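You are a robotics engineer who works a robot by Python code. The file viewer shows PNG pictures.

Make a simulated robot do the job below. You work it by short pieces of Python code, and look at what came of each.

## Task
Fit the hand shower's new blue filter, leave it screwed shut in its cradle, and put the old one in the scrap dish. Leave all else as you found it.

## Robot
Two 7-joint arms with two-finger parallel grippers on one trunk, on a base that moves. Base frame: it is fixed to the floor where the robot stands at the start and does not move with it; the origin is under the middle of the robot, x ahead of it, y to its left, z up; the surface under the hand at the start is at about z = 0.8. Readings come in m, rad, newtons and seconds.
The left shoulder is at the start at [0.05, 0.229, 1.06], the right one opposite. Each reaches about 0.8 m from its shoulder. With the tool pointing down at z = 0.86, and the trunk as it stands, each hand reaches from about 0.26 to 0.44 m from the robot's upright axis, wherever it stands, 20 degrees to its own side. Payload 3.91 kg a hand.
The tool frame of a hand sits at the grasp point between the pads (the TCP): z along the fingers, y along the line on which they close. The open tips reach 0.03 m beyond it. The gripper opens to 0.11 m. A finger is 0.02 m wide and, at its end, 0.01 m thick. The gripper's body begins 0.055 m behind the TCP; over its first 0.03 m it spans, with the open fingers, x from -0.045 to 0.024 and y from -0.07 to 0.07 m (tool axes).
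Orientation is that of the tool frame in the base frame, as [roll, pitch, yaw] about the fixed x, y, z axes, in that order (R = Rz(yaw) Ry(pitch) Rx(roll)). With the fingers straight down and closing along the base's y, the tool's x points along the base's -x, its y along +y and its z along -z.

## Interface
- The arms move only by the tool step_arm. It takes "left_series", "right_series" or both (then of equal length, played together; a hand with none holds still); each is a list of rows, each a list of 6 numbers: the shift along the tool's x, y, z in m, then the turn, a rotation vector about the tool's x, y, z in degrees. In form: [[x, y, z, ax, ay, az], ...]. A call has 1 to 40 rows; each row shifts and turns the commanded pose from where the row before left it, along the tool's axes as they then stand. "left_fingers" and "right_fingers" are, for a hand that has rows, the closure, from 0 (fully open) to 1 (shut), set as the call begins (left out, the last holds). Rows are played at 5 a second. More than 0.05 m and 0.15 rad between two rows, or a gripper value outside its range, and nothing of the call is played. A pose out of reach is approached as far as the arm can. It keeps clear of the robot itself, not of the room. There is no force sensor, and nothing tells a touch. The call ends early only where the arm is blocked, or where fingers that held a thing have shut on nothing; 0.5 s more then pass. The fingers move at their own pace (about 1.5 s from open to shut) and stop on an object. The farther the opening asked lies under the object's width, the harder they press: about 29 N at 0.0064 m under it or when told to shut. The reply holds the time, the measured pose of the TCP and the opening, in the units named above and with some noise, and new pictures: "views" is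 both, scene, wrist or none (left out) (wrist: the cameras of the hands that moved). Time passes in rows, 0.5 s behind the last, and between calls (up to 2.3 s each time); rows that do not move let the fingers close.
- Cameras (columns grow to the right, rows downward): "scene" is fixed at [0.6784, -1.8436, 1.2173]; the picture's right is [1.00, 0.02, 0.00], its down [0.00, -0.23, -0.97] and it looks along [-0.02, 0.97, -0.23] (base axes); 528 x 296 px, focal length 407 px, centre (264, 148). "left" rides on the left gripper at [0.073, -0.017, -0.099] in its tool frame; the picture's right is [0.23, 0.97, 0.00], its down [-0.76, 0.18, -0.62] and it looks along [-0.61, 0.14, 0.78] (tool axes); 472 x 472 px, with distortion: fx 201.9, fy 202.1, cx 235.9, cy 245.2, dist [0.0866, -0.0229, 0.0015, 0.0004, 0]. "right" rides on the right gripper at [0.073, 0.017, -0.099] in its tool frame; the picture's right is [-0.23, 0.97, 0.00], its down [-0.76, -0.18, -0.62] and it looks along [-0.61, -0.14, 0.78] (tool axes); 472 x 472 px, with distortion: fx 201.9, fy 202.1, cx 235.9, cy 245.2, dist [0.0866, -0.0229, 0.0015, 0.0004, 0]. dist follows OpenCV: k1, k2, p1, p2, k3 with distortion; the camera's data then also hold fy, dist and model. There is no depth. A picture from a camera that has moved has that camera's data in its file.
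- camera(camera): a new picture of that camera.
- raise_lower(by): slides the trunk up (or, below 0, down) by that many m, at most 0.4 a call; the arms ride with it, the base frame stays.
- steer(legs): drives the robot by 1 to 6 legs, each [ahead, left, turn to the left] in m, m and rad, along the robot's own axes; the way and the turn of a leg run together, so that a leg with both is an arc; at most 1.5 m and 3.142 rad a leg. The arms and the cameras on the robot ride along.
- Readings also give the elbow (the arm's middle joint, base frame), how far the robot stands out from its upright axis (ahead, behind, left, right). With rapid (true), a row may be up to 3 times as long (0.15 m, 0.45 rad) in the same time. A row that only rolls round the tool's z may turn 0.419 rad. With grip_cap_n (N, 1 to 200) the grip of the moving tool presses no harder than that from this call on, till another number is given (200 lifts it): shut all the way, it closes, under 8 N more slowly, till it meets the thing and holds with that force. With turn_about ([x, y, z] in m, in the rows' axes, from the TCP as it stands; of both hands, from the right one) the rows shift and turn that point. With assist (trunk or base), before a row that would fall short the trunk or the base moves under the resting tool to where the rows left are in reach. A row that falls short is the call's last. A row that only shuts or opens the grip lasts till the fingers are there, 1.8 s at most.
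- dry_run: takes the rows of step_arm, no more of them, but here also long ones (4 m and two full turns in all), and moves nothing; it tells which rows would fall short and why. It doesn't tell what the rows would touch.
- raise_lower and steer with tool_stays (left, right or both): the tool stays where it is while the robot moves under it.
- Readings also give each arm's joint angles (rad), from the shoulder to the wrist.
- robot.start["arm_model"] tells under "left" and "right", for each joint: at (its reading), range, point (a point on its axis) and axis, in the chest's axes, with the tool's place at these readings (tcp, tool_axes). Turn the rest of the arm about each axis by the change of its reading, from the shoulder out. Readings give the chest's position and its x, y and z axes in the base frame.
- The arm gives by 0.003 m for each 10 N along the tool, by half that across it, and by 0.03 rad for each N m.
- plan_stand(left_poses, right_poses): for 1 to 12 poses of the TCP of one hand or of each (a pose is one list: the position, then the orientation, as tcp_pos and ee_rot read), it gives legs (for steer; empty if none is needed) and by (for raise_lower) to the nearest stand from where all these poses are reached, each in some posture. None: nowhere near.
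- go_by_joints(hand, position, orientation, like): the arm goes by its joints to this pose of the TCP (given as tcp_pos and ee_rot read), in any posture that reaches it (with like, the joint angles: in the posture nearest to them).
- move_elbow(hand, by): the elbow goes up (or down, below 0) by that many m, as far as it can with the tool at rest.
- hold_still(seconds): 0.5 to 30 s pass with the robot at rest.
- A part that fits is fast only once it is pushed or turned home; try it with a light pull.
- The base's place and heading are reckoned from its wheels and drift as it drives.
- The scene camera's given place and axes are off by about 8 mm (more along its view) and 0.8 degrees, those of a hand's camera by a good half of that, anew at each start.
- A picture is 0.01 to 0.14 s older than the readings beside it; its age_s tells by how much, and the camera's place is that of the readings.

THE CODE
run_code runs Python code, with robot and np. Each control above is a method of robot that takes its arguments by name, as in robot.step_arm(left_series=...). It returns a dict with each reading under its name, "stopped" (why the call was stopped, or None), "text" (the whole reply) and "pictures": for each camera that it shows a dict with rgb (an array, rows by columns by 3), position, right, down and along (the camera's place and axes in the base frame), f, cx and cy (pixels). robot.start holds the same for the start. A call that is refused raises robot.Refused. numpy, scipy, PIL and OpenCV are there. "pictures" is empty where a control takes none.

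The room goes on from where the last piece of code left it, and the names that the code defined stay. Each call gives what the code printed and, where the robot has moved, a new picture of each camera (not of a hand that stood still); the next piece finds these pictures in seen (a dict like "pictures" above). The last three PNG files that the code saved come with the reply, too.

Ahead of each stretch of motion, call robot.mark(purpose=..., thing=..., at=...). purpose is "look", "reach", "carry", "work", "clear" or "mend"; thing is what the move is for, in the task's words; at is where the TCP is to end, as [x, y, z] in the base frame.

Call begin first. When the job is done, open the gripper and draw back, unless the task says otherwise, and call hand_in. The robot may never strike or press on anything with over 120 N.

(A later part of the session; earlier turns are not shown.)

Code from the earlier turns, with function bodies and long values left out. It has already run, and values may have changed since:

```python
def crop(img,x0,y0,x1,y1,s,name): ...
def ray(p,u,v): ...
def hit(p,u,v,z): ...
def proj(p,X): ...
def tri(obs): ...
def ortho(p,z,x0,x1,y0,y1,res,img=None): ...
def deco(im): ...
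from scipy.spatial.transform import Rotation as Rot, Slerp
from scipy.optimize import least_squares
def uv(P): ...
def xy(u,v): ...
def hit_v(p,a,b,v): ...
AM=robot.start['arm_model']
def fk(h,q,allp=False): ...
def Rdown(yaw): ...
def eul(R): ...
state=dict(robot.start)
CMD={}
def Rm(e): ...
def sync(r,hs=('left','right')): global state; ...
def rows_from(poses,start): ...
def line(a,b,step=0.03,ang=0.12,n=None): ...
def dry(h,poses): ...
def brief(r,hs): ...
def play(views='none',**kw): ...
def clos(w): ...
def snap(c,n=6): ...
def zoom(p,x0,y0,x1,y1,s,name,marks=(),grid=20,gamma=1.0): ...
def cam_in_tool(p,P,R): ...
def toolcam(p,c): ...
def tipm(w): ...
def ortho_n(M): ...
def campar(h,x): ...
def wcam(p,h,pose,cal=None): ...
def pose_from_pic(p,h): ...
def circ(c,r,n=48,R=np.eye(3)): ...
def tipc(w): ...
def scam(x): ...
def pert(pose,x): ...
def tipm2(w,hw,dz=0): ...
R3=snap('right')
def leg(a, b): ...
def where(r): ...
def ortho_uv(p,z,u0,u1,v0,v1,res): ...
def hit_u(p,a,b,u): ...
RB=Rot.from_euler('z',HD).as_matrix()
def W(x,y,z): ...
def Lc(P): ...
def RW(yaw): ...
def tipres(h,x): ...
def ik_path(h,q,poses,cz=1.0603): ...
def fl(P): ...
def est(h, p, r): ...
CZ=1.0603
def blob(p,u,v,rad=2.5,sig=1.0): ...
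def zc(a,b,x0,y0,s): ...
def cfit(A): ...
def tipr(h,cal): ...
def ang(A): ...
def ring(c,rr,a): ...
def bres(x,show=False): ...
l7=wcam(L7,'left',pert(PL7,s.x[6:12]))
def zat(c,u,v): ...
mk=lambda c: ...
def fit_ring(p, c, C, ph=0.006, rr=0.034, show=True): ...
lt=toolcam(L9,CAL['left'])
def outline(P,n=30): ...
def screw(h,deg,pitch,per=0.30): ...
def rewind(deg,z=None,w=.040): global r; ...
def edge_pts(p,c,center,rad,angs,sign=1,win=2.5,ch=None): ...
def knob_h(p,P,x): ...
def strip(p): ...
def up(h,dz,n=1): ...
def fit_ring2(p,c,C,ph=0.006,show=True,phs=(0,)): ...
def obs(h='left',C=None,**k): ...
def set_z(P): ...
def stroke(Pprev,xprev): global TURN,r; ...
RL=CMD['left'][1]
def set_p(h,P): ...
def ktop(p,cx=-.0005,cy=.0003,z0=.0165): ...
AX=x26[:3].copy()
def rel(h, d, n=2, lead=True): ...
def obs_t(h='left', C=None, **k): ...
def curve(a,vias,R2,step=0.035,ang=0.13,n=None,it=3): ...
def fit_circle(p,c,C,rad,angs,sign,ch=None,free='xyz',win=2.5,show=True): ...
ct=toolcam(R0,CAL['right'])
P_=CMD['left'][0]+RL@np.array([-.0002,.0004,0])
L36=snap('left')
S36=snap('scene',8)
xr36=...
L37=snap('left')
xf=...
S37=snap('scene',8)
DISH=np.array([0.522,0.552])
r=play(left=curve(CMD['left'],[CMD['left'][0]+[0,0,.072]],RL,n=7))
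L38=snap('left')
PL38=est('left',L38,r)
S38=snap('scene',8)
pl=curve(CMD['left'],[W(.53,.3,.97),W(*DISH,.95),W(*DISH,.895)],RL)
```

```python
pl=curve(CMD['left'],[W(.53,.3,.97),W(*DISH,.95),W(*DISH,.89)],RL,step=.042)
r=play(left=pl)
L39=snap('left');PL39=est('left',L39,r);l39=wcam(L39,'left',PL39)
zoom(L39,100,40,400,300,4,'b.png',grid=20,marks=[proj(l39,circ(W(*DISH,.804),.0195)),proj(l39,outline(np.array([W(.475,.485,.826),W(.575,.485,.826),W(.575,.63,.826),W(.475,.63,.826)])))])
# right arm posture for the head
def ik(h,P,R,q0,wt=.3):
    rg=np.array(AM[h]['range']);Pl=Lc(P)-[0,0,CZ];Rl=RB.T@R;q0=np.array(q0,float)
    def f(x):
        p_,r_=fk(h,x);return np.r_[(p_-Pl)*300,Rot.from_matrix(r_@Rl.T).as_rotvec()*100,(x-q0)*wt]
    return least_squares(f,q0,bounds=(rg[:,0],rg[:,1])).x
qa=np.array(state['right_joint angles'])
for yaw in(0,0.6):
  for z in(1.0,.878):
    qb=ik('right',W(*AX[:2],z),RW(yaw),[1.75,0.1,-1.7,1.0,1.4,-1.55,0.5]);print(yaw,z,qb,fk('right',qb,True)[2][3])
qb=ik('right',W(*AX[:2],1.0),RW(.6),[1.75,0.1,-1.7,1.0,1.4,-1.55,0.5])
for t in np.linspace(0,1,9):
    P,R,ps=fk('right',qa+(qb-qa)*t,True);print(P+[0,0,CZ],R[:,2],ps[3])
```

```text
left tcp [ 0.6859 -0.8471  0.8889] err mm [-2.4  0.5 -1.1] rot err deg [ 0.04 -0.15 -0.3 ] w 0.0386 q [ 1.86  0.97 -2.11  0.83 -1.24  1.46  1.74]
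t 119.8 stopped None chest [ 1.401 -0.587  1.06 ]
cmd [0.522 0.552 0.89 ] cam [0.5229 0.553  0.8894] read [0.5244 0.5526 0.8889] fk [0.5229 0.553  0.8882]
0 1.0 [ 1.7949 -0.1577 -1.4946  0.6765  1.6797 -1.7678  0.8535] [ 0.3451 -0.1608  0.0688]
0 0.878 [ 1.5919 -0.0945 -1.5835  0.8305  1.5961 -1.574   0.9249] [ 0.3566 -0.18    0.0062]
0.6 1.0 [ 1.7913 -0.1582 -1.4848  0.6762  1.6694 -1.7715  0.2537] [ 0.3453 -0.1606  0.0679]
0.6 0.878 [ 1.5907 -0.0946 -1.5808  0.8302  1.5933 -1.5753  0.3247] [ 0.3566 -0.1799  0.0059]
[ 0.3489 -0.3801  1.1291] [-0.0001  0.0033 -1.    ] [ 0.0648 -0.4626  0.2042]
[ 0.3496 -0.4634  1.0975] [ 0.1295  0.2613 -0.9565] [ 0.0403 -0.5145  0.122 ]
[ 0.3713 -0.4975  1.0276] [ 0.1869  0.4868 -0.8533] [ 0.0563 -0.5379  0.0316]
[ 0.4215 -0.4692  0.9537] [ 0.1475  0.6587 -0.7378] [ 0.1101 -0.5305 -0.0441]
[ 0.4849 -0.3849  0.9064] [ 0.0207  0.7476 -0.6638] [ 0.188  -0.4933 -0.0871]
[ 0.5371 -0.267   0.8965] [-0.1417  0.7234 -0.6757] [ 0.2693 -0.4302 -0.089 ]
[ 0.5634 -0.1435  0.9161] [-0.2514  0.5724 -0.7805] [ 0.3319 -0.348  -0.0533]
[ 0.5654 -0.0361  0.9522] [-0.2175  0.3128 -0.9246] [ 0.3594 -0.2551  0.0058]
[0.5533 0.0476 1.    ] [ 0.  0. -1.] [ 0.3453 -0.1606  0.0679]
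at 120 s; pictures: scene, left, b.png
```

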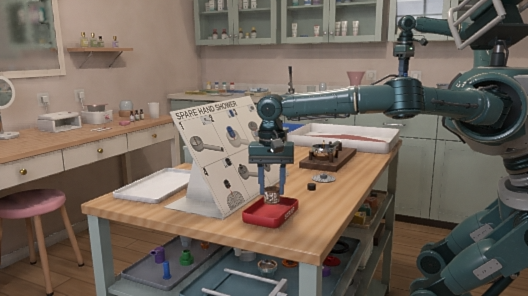

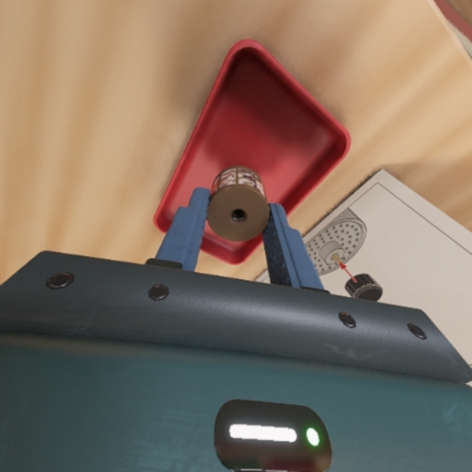

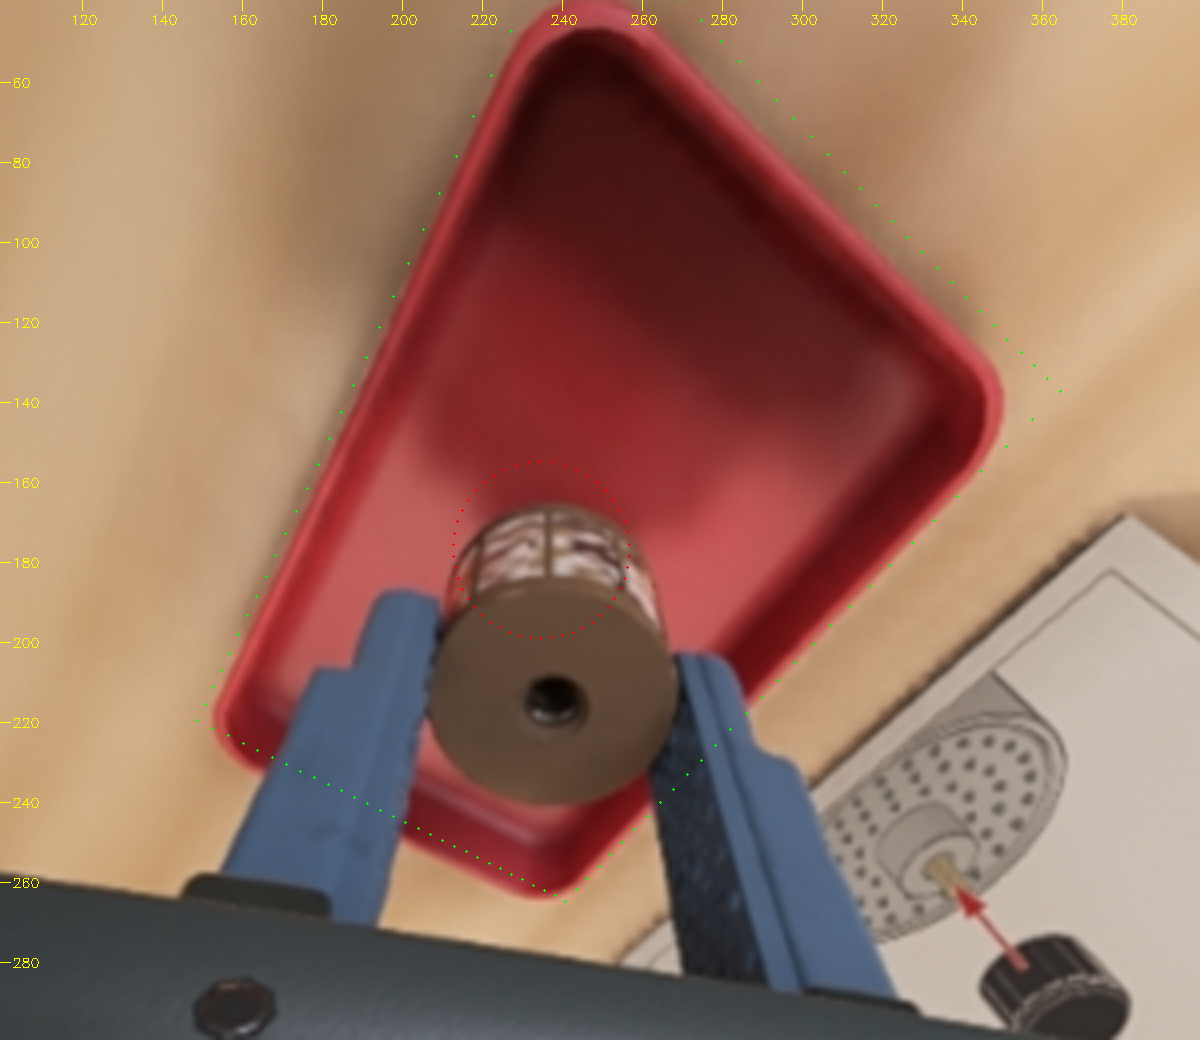

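```python
r=play(left=curve(CMD['left'],[CMD['left'][0]-[0,0,.0355]],RL,n=4))
L40=snap('left');PL40=est('left',L40,r)
robot.mark(purpose='clear',thing='old filter',at=fl(W(.51,.43,.93)))
r=play(left=[CMD['left']],left_fingers=clos(.054))
L41=snap('left')
r=play(left=curve(CMD['left'],[W(*DISH,.925),W(.51,.43,.93)],RL))
zoom(L40,170,130,310,260,6,'a.png',grid=10);zoom(L41,170,130,310,260,6,'b.png',grid=10)
# can the right arm get there by rows alone, passing lower first?
for via in ([W(.52,-.33,1.02),W(.55,-.1,1.0)],[W(.60,-.40,1.0),W(.58,-.1,1.0)],[W(.58,-.45,.96),W(.62,-.2,.96)]):
    pr=curve(CMD['right'],via+[W(*AX[:2],.98),W(*AX[:2],.96)],RW(.3),step=.045)
    print(len(pr));dry('right',pr+[(W(*AX[:2],.878),RW(.3))])
```

```text
left tcp [ 0.6852 -0.8466  0.854 ] err mm [-3.1  1.  -0.5] rot err deg [ 0.04 -0.15 -0.3 ] w 0.0386 q [ 1.78  0.97 -2.1   0.83 -1.23  1.4   1.73]
t 121.0 stopped None chest [ 1.401 -0.587  1.06 ]
cmd [0.522  0.552  0.8545] cam [0.5245 0.5541 0.8542] read [0.5252 0.5525 0.854 ] fk [0.5241 0.5529 0.8546]
left tcp [ 0.6851 -0.8464  0.854 ] err mm [-3.2  1.2 -0.5] rot err deg [ 0.04 -0.15 -0.3 ] w 0.0544 q [ 1.78  0.97 -2.1   0.83 -1.23  1.4   1.73]
t 121.6 stopped None chest [ 1.401 -0.587  1.06 ]
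left tcp [ 0.7514 -0.7443  0.9311] err mm [-2.3 -0.4  1.1] rot err deg [ 0.05 -0.04 -0.3 ] w 0.0544 q [ 2.04  1.   -2.11  1.31 -1.3   1.51  2.17]
t 123.7 stopped None chest [ 1.401 -0.587  1.061]
19
right hand would fall short: row 11, 12, 13, 14, 15, 16, 17, 18, 19, 20 (row 11: joint 1, 2 at its end (1 is at the shoulder); short by 0.039 m and 0.035 rad; another posture of the arm reaches the last pose; with assist the robot looks for a place from which the rows are in reach)
23
right hand would fall short: row 12, 13, 14, 15, 16, 17, 18, 19, 20, 21, 22, 23, 24 (row 12: joint 1, 2 at its end (1 is at the shoulder); short by 0.043 m and 0.035 rad; another posture of the arm reaches the last pose; with assist the robot looks for a place from which the rows are in reach)
25
right hand would fall short: row 13, 14, 15, 16, 17, 18, 19, 20, 21, 22, 23, 24, 25, 26 (row 13: joint 1, 2 at its end (1 is at the shoulder); short by 0.044 m and 0.035 rad; another posture of the arm reaches the last pose; with assist the robot looks for a place from which the rows are in reach)
at 124 s; pictures: scene, left, a.png, b.png
```

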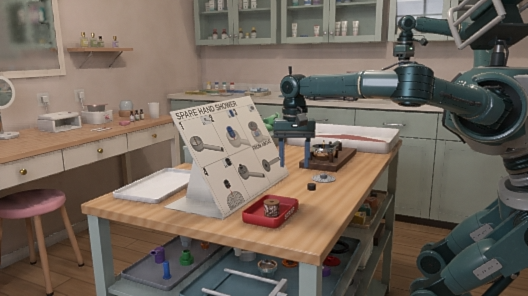

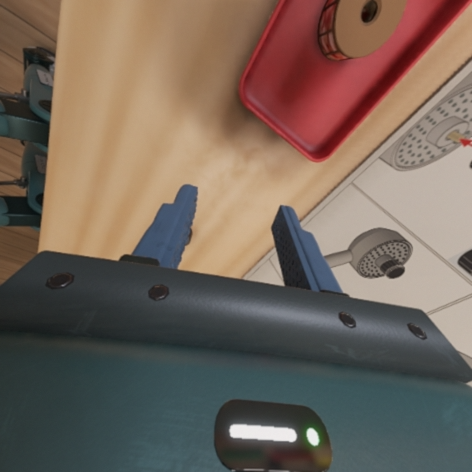

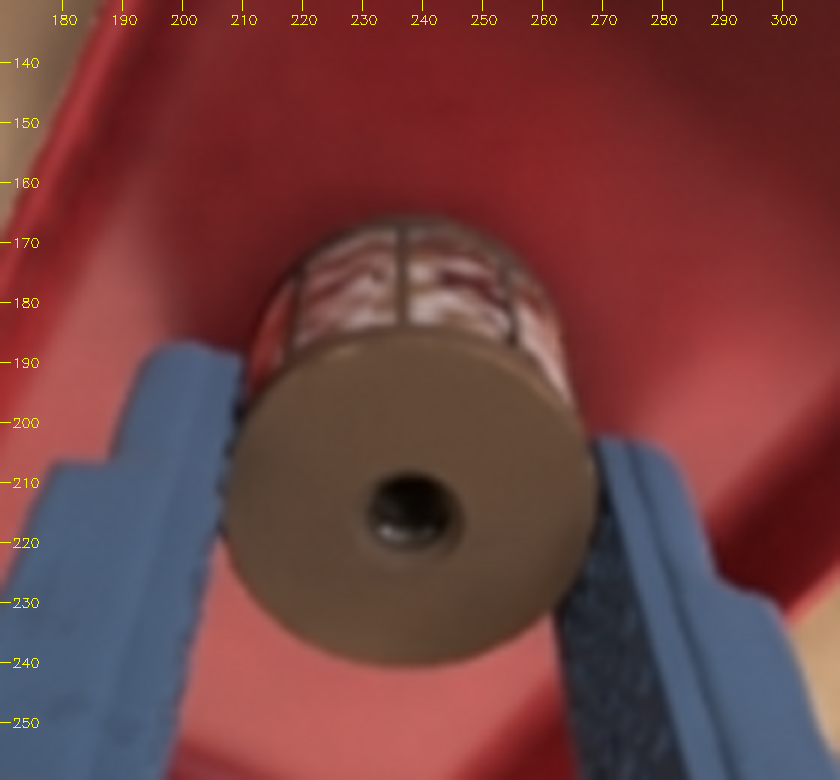

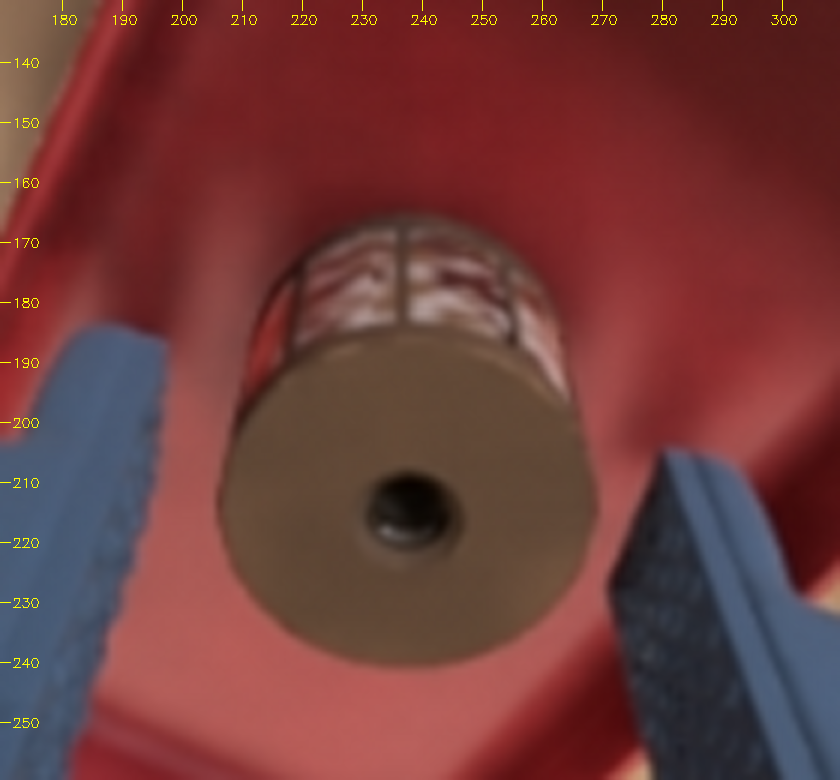

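```python
qa=np.array(state['right_joint angles'])
for tgt in([.53,-.2,1.05],[.54,-.1,1.05],[.545,0.0,1.05],[.55,.047,1.04],[.55,.047,1.0]):
  for q0 in([1.9,0.6,-1.9,1.1,1.3,-1.55,0.5],[1.6,0.5,-1.3,1.1,1.8,-1.8,0.5],[2.2,0.5,-2.3,1.1,1.0,-1.4,0.5]):
    qb=ik('right',W(*tgt),RW(.3),q0)
    tr=[fk('right',qa+(qb-qa)*t) for t in np.linspace(0,1,21)]
    Ps=np.array([a[0] for a in tr])+[0,0,CZ];d=Ps[-1]-Ps[0];d/=np.linalg.norm(d);dev=np.linalg.norm(np.cross(Ps-Ps[0],d),axis=1).max()
    print(tgt,np.round(qb,2),'minz %.3f dev %.3f tilt %.0f'%(Ps[:,2].min(),dev,np.degrees(np.arccos(min(-a[1][2,2] for a in tr)))))
```

```text
[0.53, -0.2, 1.05] [ 1.96  0.57 -1.63  1.28  1.85 -1.81  0.43] minz 0.970 dev 0.160 tilt 36
[0.53, -0.2, 1.05] [ 1.8   0.56 -1.35  1.28  1.66 -1.95  0.46] minz 0.971 dev 0.165 tilt 31
[0.53, -0.2, 1.05] [ 2.09  0.55 -1.85  1.28  1.99 -1.71  0.39] minz 0.968 dev 0.156 tilt 40
[0.54, -0.1, 1.05] [ 1.93  0.31 -1.59  1.12  1.84 -1.8   0.54] minz 0.959 dev 0.175 tilt 42
[0.54, -0.1, 1.05] [ 1.82  0.3  -1.37  1.12  1.67 -1.91  0.57] minz 0.957 dev 0.180 tilt 38
[0.54, -0.1, 1.05] [ 2.02  0.3  -1.75  1.12  1.98 -1.72  0.51] minz 0.960 dev 0.170 tilt 45
[0.545, 0.0, 1.05] [ 1.91 -0.   -1.54  0.83  1.8  -1.82  0.57] minz 0.939 dev 0.205 tilt 48
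[0.545, 0.0, 1.05] [ 1.85 -0.01 -1.4   0.83  1.67 -1.88  0.58] minz 0.938 dev 0.209 tilt 46
[0.545, 0.0, 1.05] [ 1.96 -0.   -1.66  0.83  1.92 -1.76  0.55] minz 0.940 dev 0.201 tilt 50
[0.55, 0.047, 1.04] [ 1.88 -0.2  -1.52  0.58  1.76 -1.82  0.51] minz 0.914 dev 0.233 tilt 52
[0.55, 0.047, 1.04] [ 1.85 -0.2  -1.42  0.58  1.65 -1.85  0.51] minz 0.914 dev 0.236 tilt 50
[0.55, 0.047, 1.04] [ 1.91 -0.2  -1.62  0.58  1.85 -1.79  0.5 ] minz 0.914 dev 0.230 tilt 54
[0.55, 0.047, 1.0] [ 1.82 -0.14 -1.55  0.71  1.75 -1.74  0.57] minz 0.900 dev 0.229 tilt 50
[0.55, 0.047, 1.0] [ 1.77 -0.14 -1.44  0.71  1.63 -1.79  0.58] minz 0.898 dev 0.234 tilt 48
[0.55, 0.047, 1.0] [ 1.86 -0.14 -1.65  0.71  1.85 -1.7   0.56] minz 0.901 dev 0.225 tilt 52
at 124 s; pictures: none, as the robot has not moved
```

```python
robot.mark(purpose='carry',thing='new blue filter',at=fl(W(*AX[:2],.879)))
RR=RW(.3);Pt=W(.53,-.2,1.05)
r=robot.go_by_joints(hand='right',position=fl(Pt),orientation=fl(eul(RR)),like=[1.96,0.57,-1.63,1.28,1.85,-1.81,0.43])
CMD['right']=(Pt,RR);sync(r,());brief(r,['right']);print(r['text'])
pr=curve(CMD['right'],[W(.55,.0,1.0),W(*AX[:2],.985),W(*AX[:2],.958)],RR,step=.04)
d=dry('right',pr+[(W(*AX[:2],.878),RR)])
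if 'every row' in d['text'] and not r['stopped']:
    r=play(right=pr)
R8=snap('right');PR8=est('right',R8,r)
zoom(R8,150,100,330,260,6,'b.png',grid=10,gamma=.8)
S42=snap('scene',8);zoom(S42,305,120,345,165,22,'a.png',grid=2,gamma=.8)
```

```text
Traceback (most recent call last):
  File "code54", line 4, in <module>
    r=robot.go_by_joints(hand='right',position=fl(Pt),orientation=fl(eul(RR)),like=[1.96,0.57,-1.63,1.28,1.85,-1.81,0.43])
Refused: it found no way there; nothing moved
at 124 s; pictures: scene
```

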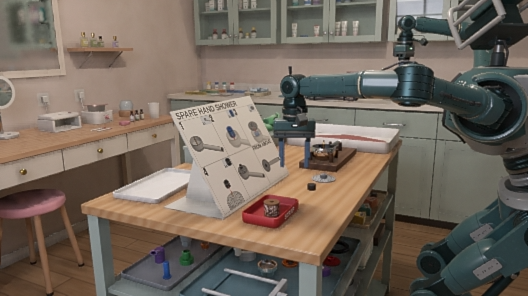

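```python
for tgt in([.53,-.2,.98],[.53,-.2,.96],[.53,-.28,1.0],[.53,-.28,.98],[.52,-.35,1.02],[.52,-.35,1.0],[.50,-.42,1.02],[.56,-.3,1.0],[.45,-.3,1.0]):
  for q0 in([1.9,0.8,-1.9,1.1,1.6,-1.55,0.5],[1.3,0.8,-1.0,1.1,1.5,-1.9,0.5],[2.2,0.8,-2.3,1.1,2.0,-1.4,0.5]):
    qb=ik('right',W(*tgt),RW(.3),q0)
    tr=[fk('right',qa+(qb-qa)*t) for t in np.linspace(0,1,21)]
    Ps=np.array([a[0] for a in tr])+[0,0,CZ];d=Ps[-1]-Ps[0];d/=np.linalg.norm(d);dev=np.linalg.norm(np.cross(Ps-Ps[0],d),axis=1).max()
    print(tgt,np.round(qb,2),'minz %.3f dip %.3f dev %.3f tilt %.0f'%(Ps[:,2].min(),tgt[2]-Ps[:,2].min(),dev,np.degrees(np.arccos(min(-a[1][2,2] for a in tr)))))
```

```text
[0.53, -0.2, 0.98] [ 1.92  0.62 -1.76  1.39  1.84 -1.63  0.46] minz 0.935 dip 0.045 dev 0.162 tilt 35
[0.53, -0.2, 0.98] [ 1.49  0.56 -1.08  1.39  1.41 -2.    0.48] minz 0.933 dip 0.047 dev 0.178 tilt 24
[0.53, -0.2, 0.98] [ 2.15  0.54 -2.15  1.39  2.1  -1.43  0.38] minz 0.932 dip 0.048 dev 0.153 tilt 43
[0.53, -0.2, 0.96] [ 1.89  0.63 -1.77  1.42  1.82 -1.59  0.47] minz 0.923 dip 0.037 dev 0.163 tilt 34
[0.53, -0.2, 0.96] [ 1.45  0.57 -1.08  1.42  1.39 -1.97  0.48] minz 0.920 dip 0.040 dev 0.180 tilt 23
[0.53, -0.2, 0.96] [ 2.12  0.54 -2.16  1.42  2.08 -1.39  0.39] minz 0.920 dip 0.040 dev 0.153 tilt 42
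[0.53, -0.28, 1.0] [ 1.96  0.76 -1.77  1.36  1.83 -1.7   0.29] minz 0.945 dip 0.055 dev 0.162 tilt 32
[0.53, -0.28, 1.0] [ 1.55  0.72 -1.11  1.36  1.46 -2.01  0.31] minz 0.953 dip 0.047 dev 0.171 tilt 22
[0.53, -0.28, 1.0] [ 2.2   0.68 -2.19  1.36  2.08 -1.51  0.21] minz 0.936 dip 0.064 dev 0.154 tilt 40
[0.53, -0.28, 0.98] [ 1.93  0.77 -1.79  1.38  1.81 -1.66  0.3 ] minz 0.934 dip 0.046 dev 0.162 tilt 31
[0.53, -0.28, 0.98] [ 1.48  0.72 -1.05  1.39  1.4  -2.    0.31] minz 0.941 dip 0.039 dev 0.173 tilt 21
[0.53, -0.28, 0.98] [ 2.18  0.69 -2.2   1.38  2.06 -1.46  0.22] minz 0.925 dip 0.055 dev 0.153 tilt 39
[0.52, -0.35, 1.02] [ 2.01  0.88 -1.78  1.31  1.81 -1.77  0.13] minz 0.956 dip 0.064 dev 0.162 tilt 30
[0.52, -0.35, 1.02] [ 1.65  0.86 -1.19  1.31  1.5  -2.01  0.15] minz 0.970 dip 0.050 dev 0.168 tilt 21
[0.52, -0.35, 1.02] [ 2.26  0.8  -2.22  1.31  2.05 -1.59  0.06] minz 0.942 dip 0.078 dev 0.155 tilt 37
[0.52, -0.35, 1.0] [ 1.98  0.89 -1.8   1.34  1.8  -1.72  0.14] minz 0.946 dip 0.054 dev 0.160 tilt 29
[0.52, -0.35, 1.0] [ 1.55  0.86 -1.11  1.34  1.45 -2.01  0.15] minz 0.961 dip 0.039 dev 0.167 tilt 19
[0.52, -0.35, 1.0] [ 2.24  0.81 -2.23  1.34  2.03 -1.54  0.07] minz 0.932 dip 0.068 dev 0.153 tilt 37
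[0.5, -0.42, 1.02] [ 2.04  1.01 -1.81  1.29  1.76 -1.8  -0.02] minz 0.960 dip 0.060 dev 0.155 tilt 26
[0.5, -0.42, 1.02] [ 1.66  0.99 -1.21  1.29  1.5  -2.01 -0.01] minz 0.978 dip 0.042 dev 0.159 tilt 19
[0.5, -0.42, 1.02] [ 2.31  0.93 -2.27  1.29  1.99 -1.63 -0.08] minz 0.941 dip 0.079 dev 0.148 tilt 34
[0.56, -0.3, 1.0] [ 1.93  0.7  -1.77  1.17  1.81 -1.71  0.16] minz 0.931 dip 0.069 dev 0.176 tilt 33
[0.56, -0.3, 1.0] [ 1.56  0.66 -1.08  1.17  1.36 -2.01  0.16] minz 0.944 dip 0.056 dev 0.188 tilt 23
[0.56, -0.3, 1.0] [ 2.14  0.63 -2.18  1.17  2.08 -1.53  0.09] minz 0.918 dip 0.082 dev 0.168 tilt 41
[0.45, -0.3, 1.0] [ 2.05  1.   -1.78  1.73  1.85 -1.72  0.42] minz 0.969 dip 0.031 dev 0.137 tilt 26
[0.45, -0.3, 1.0] [ 1.53  0.97 -1.1   1.73  1.62 -2.01  0.47] minz 0.975 dip 0.025 dev 0.138 tilt 18
[0.45, -0.3, 1.0] [ 2.37  0.92 -2.23  1.73  2.02 -1.52  0.34] minz 0.962 dip 0.038 dev 0.131 tilt 34
at 124 s; pictures: none, as the robot has not moved
```

```python
Pt=W(.44,-.25,1.0);qb=ik('right',Pt,RR,[1.9,0.85,-1.6,1.78,1.8,-1.75,0.55]);print(qb)
r=robot.go_by_joints(hand='right',position=fl(Pt),orientation=fl(eul(RR)),like=fl(qb))
CMD['right']=(Pt,RR);sync(r,());brief(r,['right']);print(r['text'])
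pr=curve(CMD['right'],[W(.54,.02,.995),W(*AX[:2],.98),W(*AX[:2],.958)],RR,step=.04)
d=dry('right',pr+[(W(*AX[:2],.878),RR)])
if 'every row' in d['text'] and not r['stopped']:
    r=play(right=pr)
R8=snap('right');PR8=est('right',R8,r)
zoom(R8,150,100,330,260,6,'b.png',grid=10,gamma=.8)
S42=snap('scene',8);zoom(S42,305,120,345,165,22,'a.png',grid=2,gamma=.8)
```

```text
[ 1.9107  0.9296 -1.5952  1.7955  1.8272 -1.7655  0.5885]
Traceback (most recent call last):
  File "code56", line 3, in <module>
    r=robot.go_by_joints(hand='right',position=fl(Pt),orientation=fl(eul(RR)),like=fl(qb))
Refused: it found no way there; nothing moved
at 124 s; pictures: scene
```

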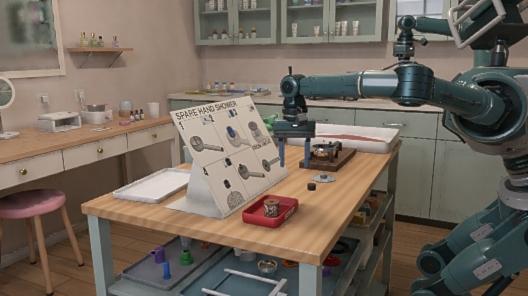

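```python
done=False
cands=[([.45,-.3,.98],[1.5,0.97,-1.15,1.73,1.62,-1.95,0.47]),([.40,-.3,.97],[1.2,1.1,-0.9,1.9,1.62,-1.95,0.6]),([.54,-.03,1.0],None),([.55,.047,1.0],None),([.53,-.1,.98],None)]
for tgt,q0 in cands:
    Pt=W(*tgt);kw={}
    if q0 is not None: kw['like']=fl(ik('right',Pt,RR,q0))
    try:
        r=robot.go_by_joints(hand='right',position=fl(Pt),orientation=fl(eul(RR)),**kw);done=True;print('went',tgt,kw);break
    except robot.Refused as e: print(tgt,kw,e)
if done:
    CMD['right']=(Pt,RR);sync(r,());brief(r,['right']);print(r['text'])
```

```text
[0.45, -0.3, 0.98] {'like': [1.5127, 0.9901, -1.141, 1.7541, 1.6101, -1.9513, 0.4646]} it found no way there; nothing moved
went [0.4, -0.3, 0.97] {'like': [1.3217, 1.0756, -0.9258, 1.9693, 1.627, -2.0071, 0.5677]}
right tcp [ 1.1794 -0.1411  0.9691] err mm [ 0.3 -0.5 -0.9] rot err deg [ 0.14  0.27 -0.31] w 0.0387 q [ 1.33  1.08 -0.93  1.98  1.63 -2.    0.58]
t 127.0 stopped None chest [ 1.402 -0.587  1.061]
clock: 127.0
left_tcp_pos: [0.7514, -0.7444, 0.9309]
left_ee_rot: [-3.139, 0.001, -1.668]
left_grip_width: 0.0544
left_joint angles: [2.044, 1.005, -2.112, 1.311, -1.295, 1.51, 2.166]
left_elbow: [0.9911, -0.9214, 1.1335]
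right_tcp_pos: [1.1794, -0.1411, 0.9691]
right_ee_rot: [-3.14, 0.005, -0.17]
right_grip_width: 0.0387
right_joint angles: [1.326, 1.079, -0.934, 1.977, 1.627, -2.0, 0.576]
right_elbow: [1.4372, -0.0514, 1.0334]
trunk travel left (down, up): [-0.28, 0.223]
robot x, y, heading: [1.4024, -0.5872, 2.67]
stands out: [0.572, 0.295, 0.548, 0.566]
chest position: [1.402, -0.5869, 1.0608]
chest axes: [[-0.8938, 0.4485, 0.0], [-0.4485, -0.8938, 0.0001], [0.0001, 0.0001, 1.0]]
at 127 s; pictures: scene, right
```

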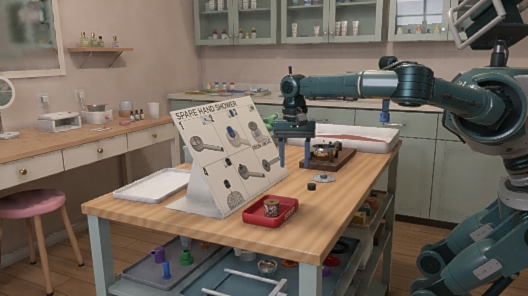

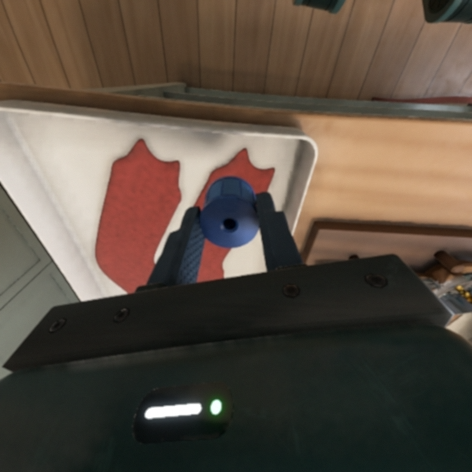

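```python
pr=curve(CMD['right'],[W(.545,.03,.978),W(*AX[:2],.956)],RR,step=.04)
d=dry('right',pr+[(W(*AX[:2],.878),RR)])
if 'every row' in d['text']:
    r=play(right=pr)
R8=snap('right');PR8=est('right',R8,r)
zoom(R8,150,100,330,260,6,'b.png',grid=10,gamma=.8)
S42=snap('scene',8);zoom(S42,305,120,345,165,22,'a.png',grid=2,gamma=.8)
```

```text
every row is in reach
right tcp [ 0.8862 -0.3822  0.9567] err mm [-0.2  0.5  0.7] rot err deg [-0.33 -0.    0.32] w 0.0387 q [ 1.7  -0.12 -1.48  0.77  1.62 -1.71  0.59]
t 130.2 stopped None chest [ 1.402 -0.587  1.061]
cmd [0.5533 0.0476 0.956 ] cam [0.5539 0.0479 0.9583] read [0.5536 0.0473 0.9567] fk [0.5532 0.0472 0.9568]
at 130 s; pictures: scene, right, b.png, a.png
```

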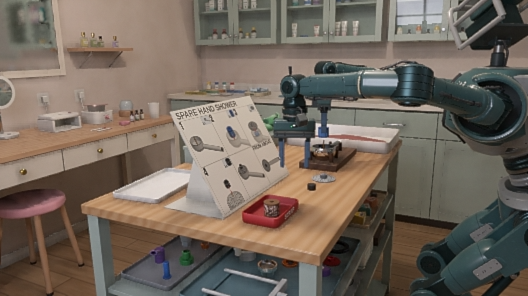

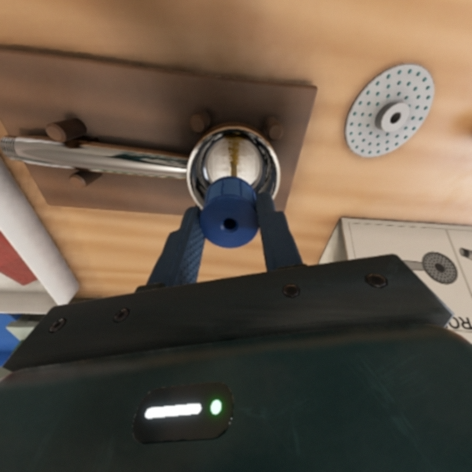

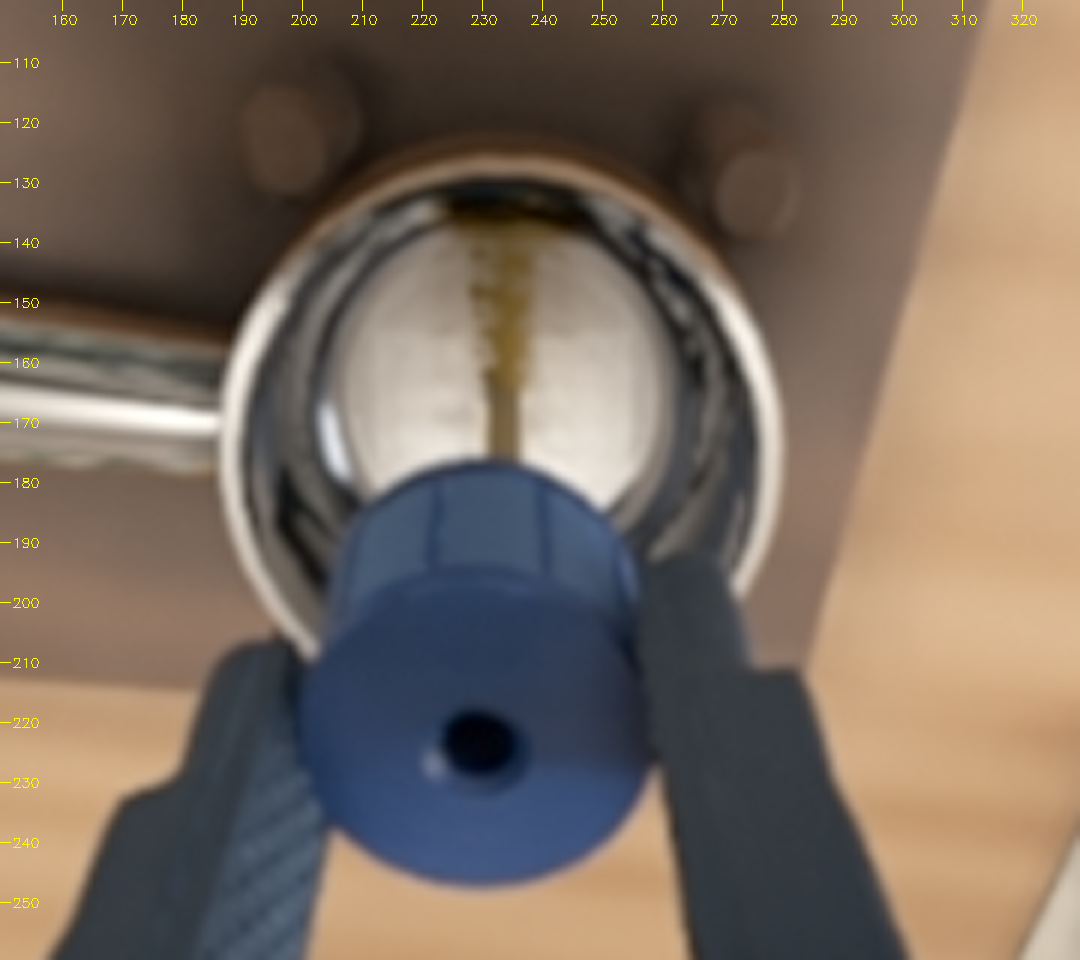

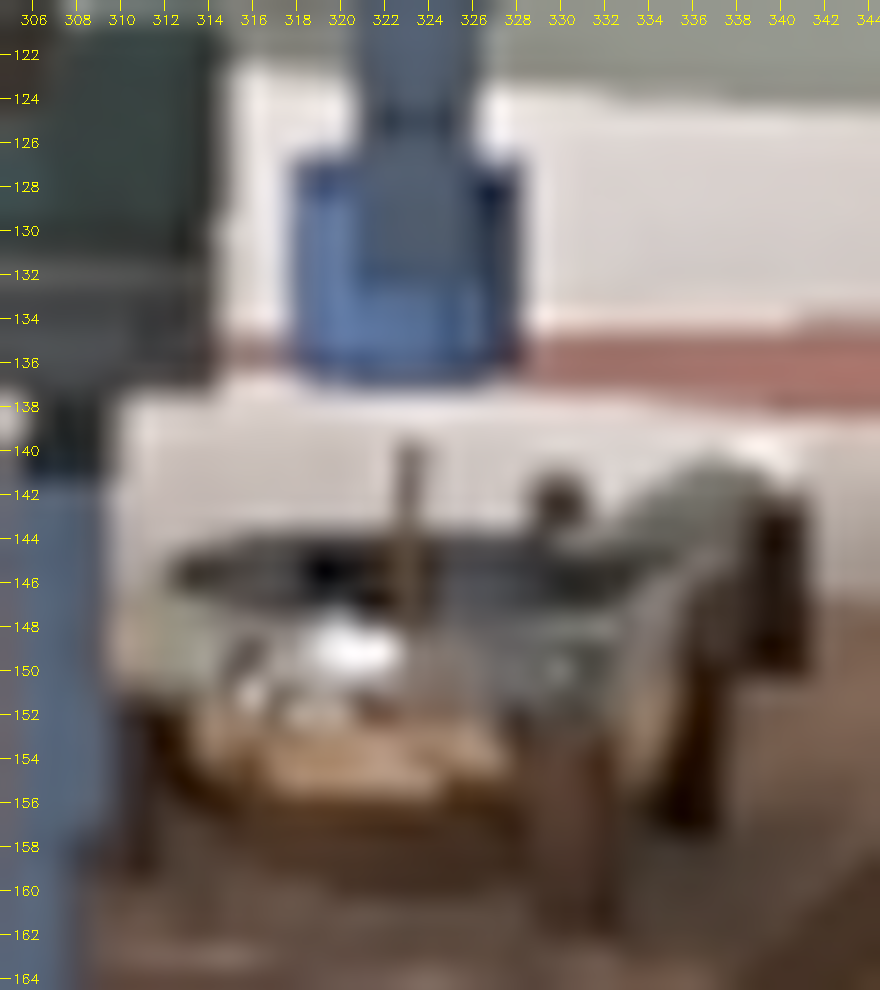

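```python
R8=snap('right')
AR2=np.radians(np.r_[np.arange(-125,-45,4),np.arange(35,110,4)])
xr,qr=fit_circle(R8,ct,[0,0,.0862],.0402,AR2,1,free='xyr')
xr2,qr=fit_circle(R8,ct,[0,0,.0862],.0435,AR2,-1,free='xyr')
print('rim centre',Lc(PR8[0]+PR8[1]@xr[:3]))
xn,qn=fit_circle(R8,ct,[0,0,.0138],.0192,np.radians(np.arange(115,246,5)),-1,ch=[-1,0,1],free='xy')
xn,qn=fit_circle(R3,ct,[0,0,.0138],.0192,np.radians(np.arange(115,246,5)),-1,ch=[-1,0,1],free='xy')
xb,qn=fit_circle(R8,ct,[0,0,.0468],.0192,np.radians(np.arange(-55,70,5)),-1,ch=[-1,0,1],free='xy')
xb,qn=fit_circle(R3,ct,[0,0,.0468],.0192,np.radians(np.arange(-55,70,5)),-1,ch=[-1,0,1],free='xy')
print('vertical in tool',PR8[1].T@[0,0,-1])
# same for the left hand picture after the old filter came off
AL2=np.radians(np.r_[np.arange(-110,-35,4),np.arange(45,125,4)])
xl,_=fit_circle(L38,lt,[0,0,.092],.0402,AL2,1,free='xyr');print(Lc(PL38[0]+PL38[1]@xl[:3]))
zoom(R8,170,110,300,260,7,'b.png',grid=10,gamma=.8,marks=[proj(ct,circ(xr[:3],xr[3])),proj(ct,[[0,0,z] for z in np.arange(0.014,.13,.004)])])
```

```text
circle mm [-0.9   1.56 86.2  39.68] n 37 med 0.107
circle mm [-0.81  1.6  86.2  42.71] n 38 med 0.1
rim centre [0.5537 0.0496 0.871 ]
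circle mm [-0.38  0.17 13.8  19.2 ] n 27 med 0.037
circle mm [-0.22 -0.05 13.8  19.2 ] n 27 med 0.05
circle mm [-0.31  0.02 46.8  19.2 ] n 25 med 0.121
circle mm [-0.41  0.25 46.8  19.2 ] n 25 med 0.118
vertical in tool [-0.0004 -0.0055  1.    ]
circle mm [ 1.36 -0.7  92.   39.89] n 38 med 0.078
[0.5527 0.0486 0.871 ]
at 130 s; pictures: b.png
```

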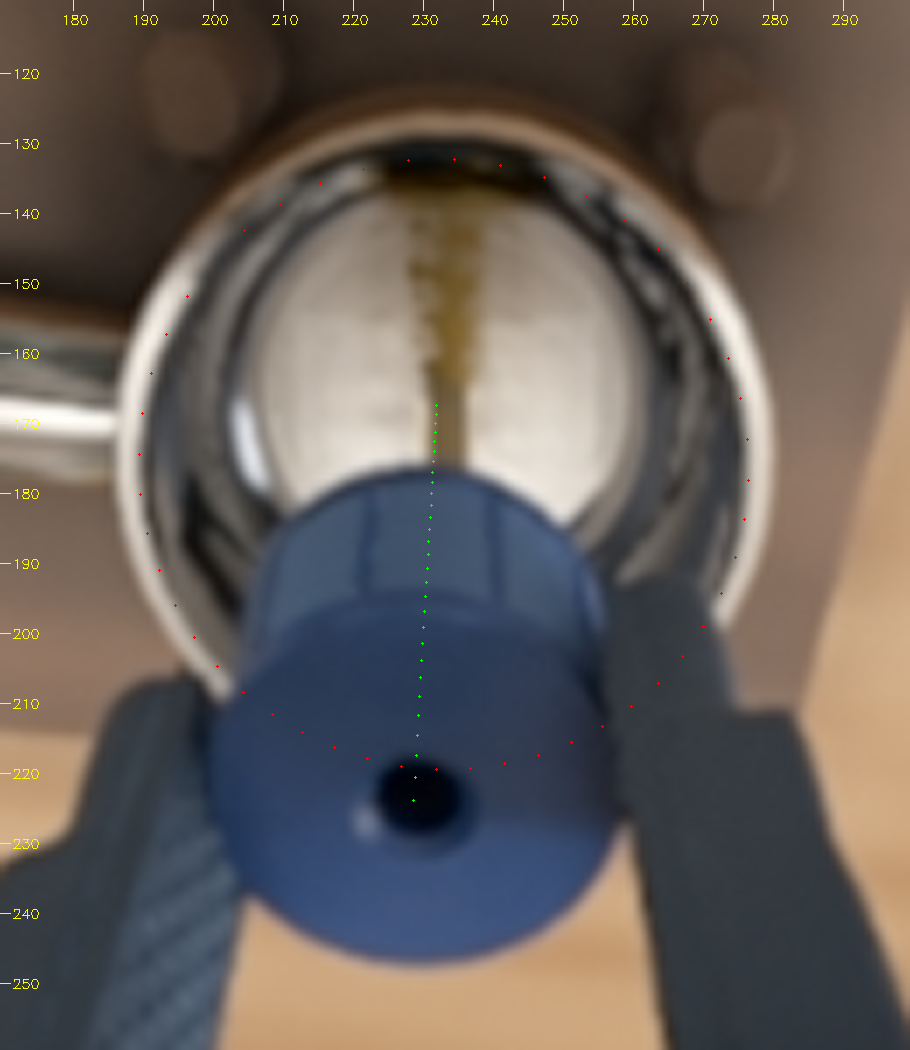

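```python
r=play(right=rel('right',[-.0004,.0016,.010],n=2))
R9=snap('right');PR9=est('right',R9,r)
xr,qr=fit_circle(R9,ct,[0,0,PR9[0][2]-.871],.0398,AR2,1,free='xyr')
xr2,qr=fit_circle(R9,ct,[0,0,PR9[0][2]-.871],.043,AR2,-1,free='xyr')
zoom(R9,170,110,300,260,7,'b.png',grid=10,gamma=.8,marks=[proj(ct,circ(xr[:3],xr[3])),proj(ct,[[0,0,z] for z in np.arange(0.014,.12,.004)])])
S43=snap('scene',8);zoom(S43,305,120,345,165,22,'a.png',grid=2,gamma=.8)
```

```text
right tcp [ 0.8858 -0.3837  0.9466] err mm [0.1 0.5 0.6] rot err deg [-0.21 -0.02  0.32] w 0.0387 q [ 1.69 -0.11 -1.49  0.78  1.61 -1.7   0.6 ]
t 131.0 stopped None chest [ 1.402 -0.587  1.061]
cmd [0.5532 0.0493 0.946 ] cam [0.5526 0.048  0.9463] read [0.5533 0.0488 0.9466] fk [0.5528 0.0479 0.9464]
circle mm [-1.23  0.56 75.44 39.69] n 29 med 0.044
circle mm [ 0.3   0.73 75.44 42.67] n 34 med 0.206
at 131 s; pictures: scene, right, b.png, a.png
```

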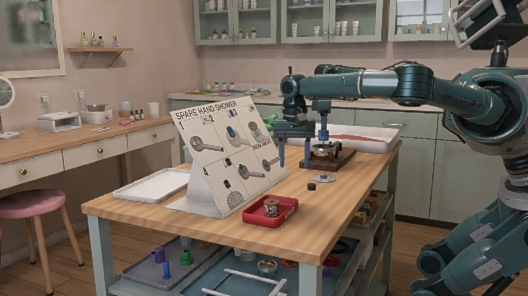

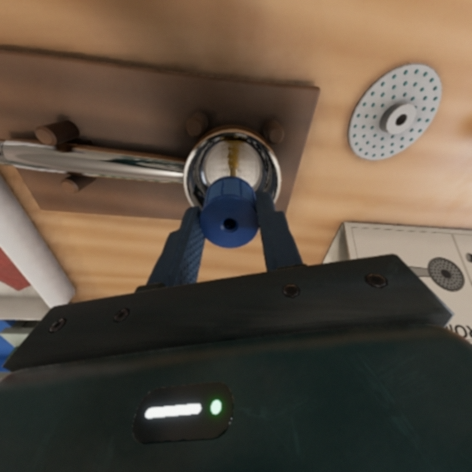

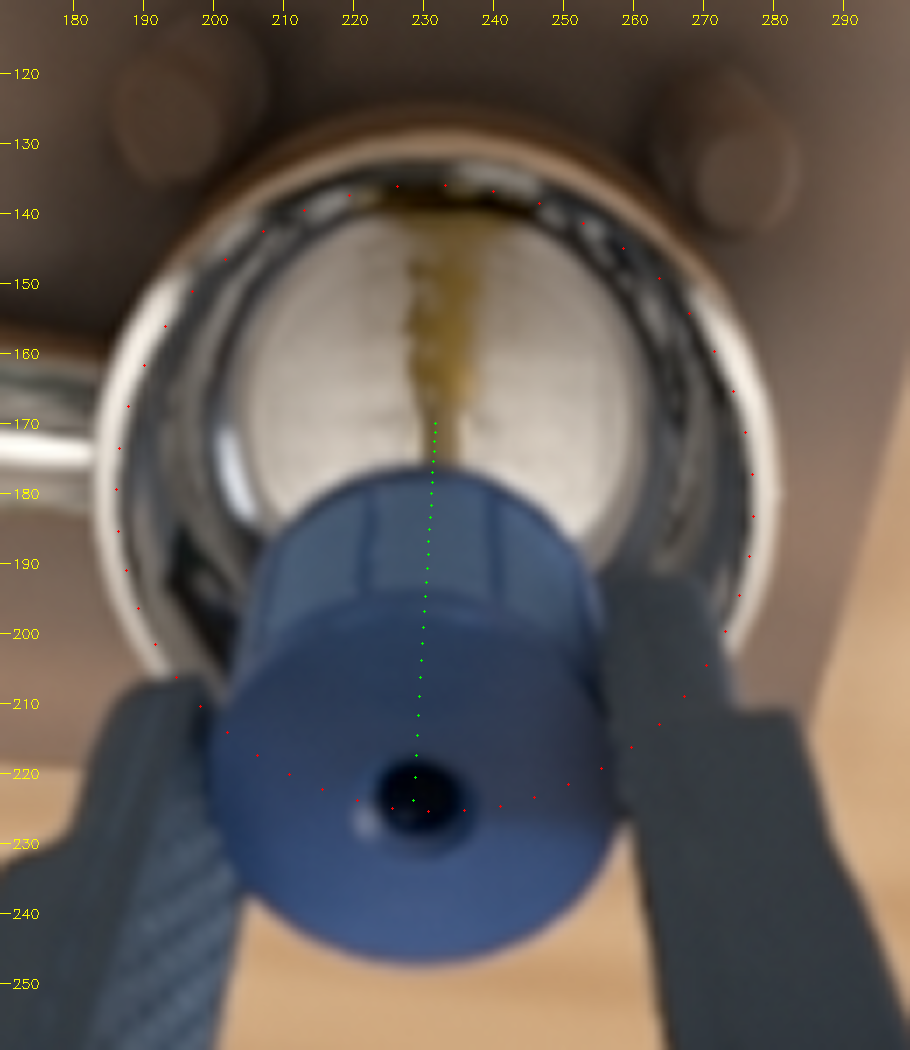

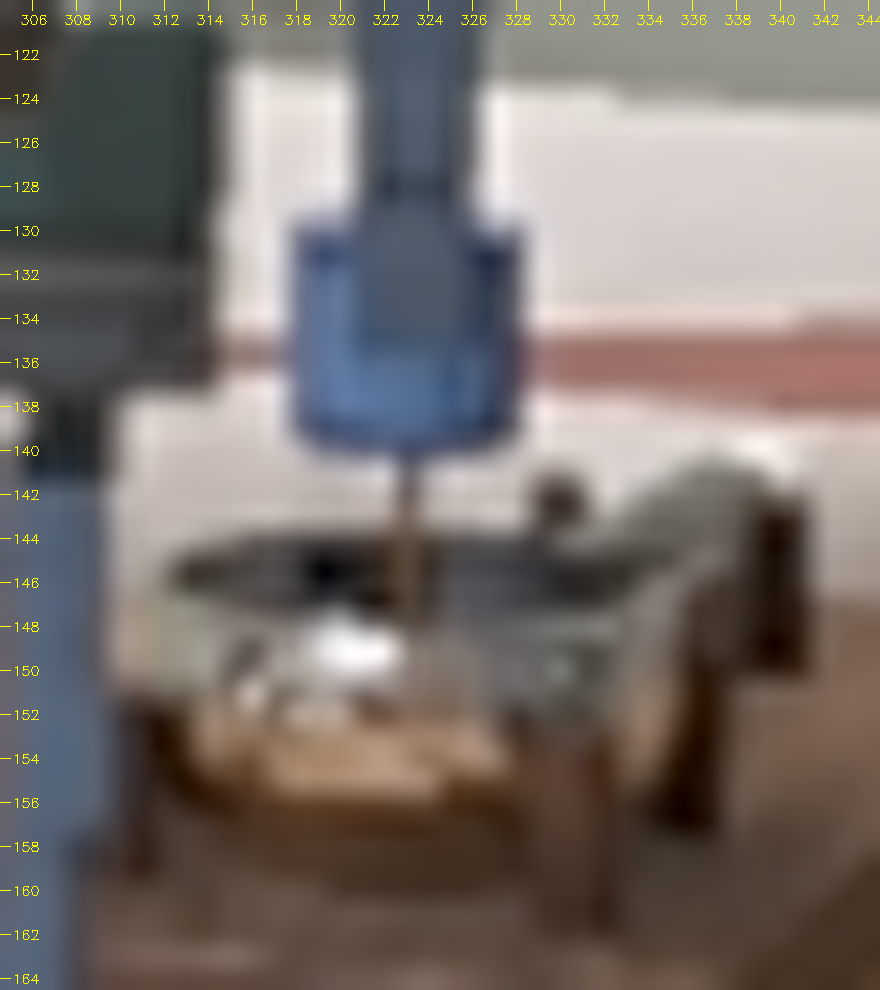

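```python
P_=CMD['right'][0]+RR@np.array([-.0001,.0005,0])
r=play(right=[(P_-[0,0,z],RR) for z in(.003,.007,.011,.016,.021,.026)])
R10=snap('right');PR10=est('right',R10,r)
xr,qr=fit_circle(R10,ct,[0,0,PR10[0][2]-.871],.0398,AR2,1,free='xyr')
xn,qn=fit_circle(R10,ct,[-.0003,0,.0138],.0192,np.radians(np.arange(115,246,5)),-1,ch=[-1,0,1],free='yz')
zoom(R10,160,110,300,260,7,'b.png',grid=10,gamma=.8,marks=[proj(ct,circ(xr[:3],xr[3]))])
S44=snap('scene',8);zoom(S44,305,120,345,165,22,'a.png',grid=2,gamma=.8)
```

```text
right tcp [ 0.8864 -0.3852  0.9195] err mm [ 0.9 -0.5 -0.5] rot err deg [-0.33 -0.    0.32] w 0.0385 q [ 1.64 -0.11 -1.5   0.81  1.58 -1.66  0.61]
t 132.4 stopped None chest [ 1.402 -0.587  1.061]
cmd [0.5531 0.0498 0.92  ] cam [0.5522 0.0497 0.9202] read [0.5521 0.0498 0.9195] fk [0.5525 0.05   0.9202]
circle mm [-0.78 -0.73 49.03 39.79] n 29 med 0.056
circle mm [-0.3   0.32 14.25 19.2 ] n 27 med 0.063
at 132 s; pictures: scene, right, b.png, a.png
```

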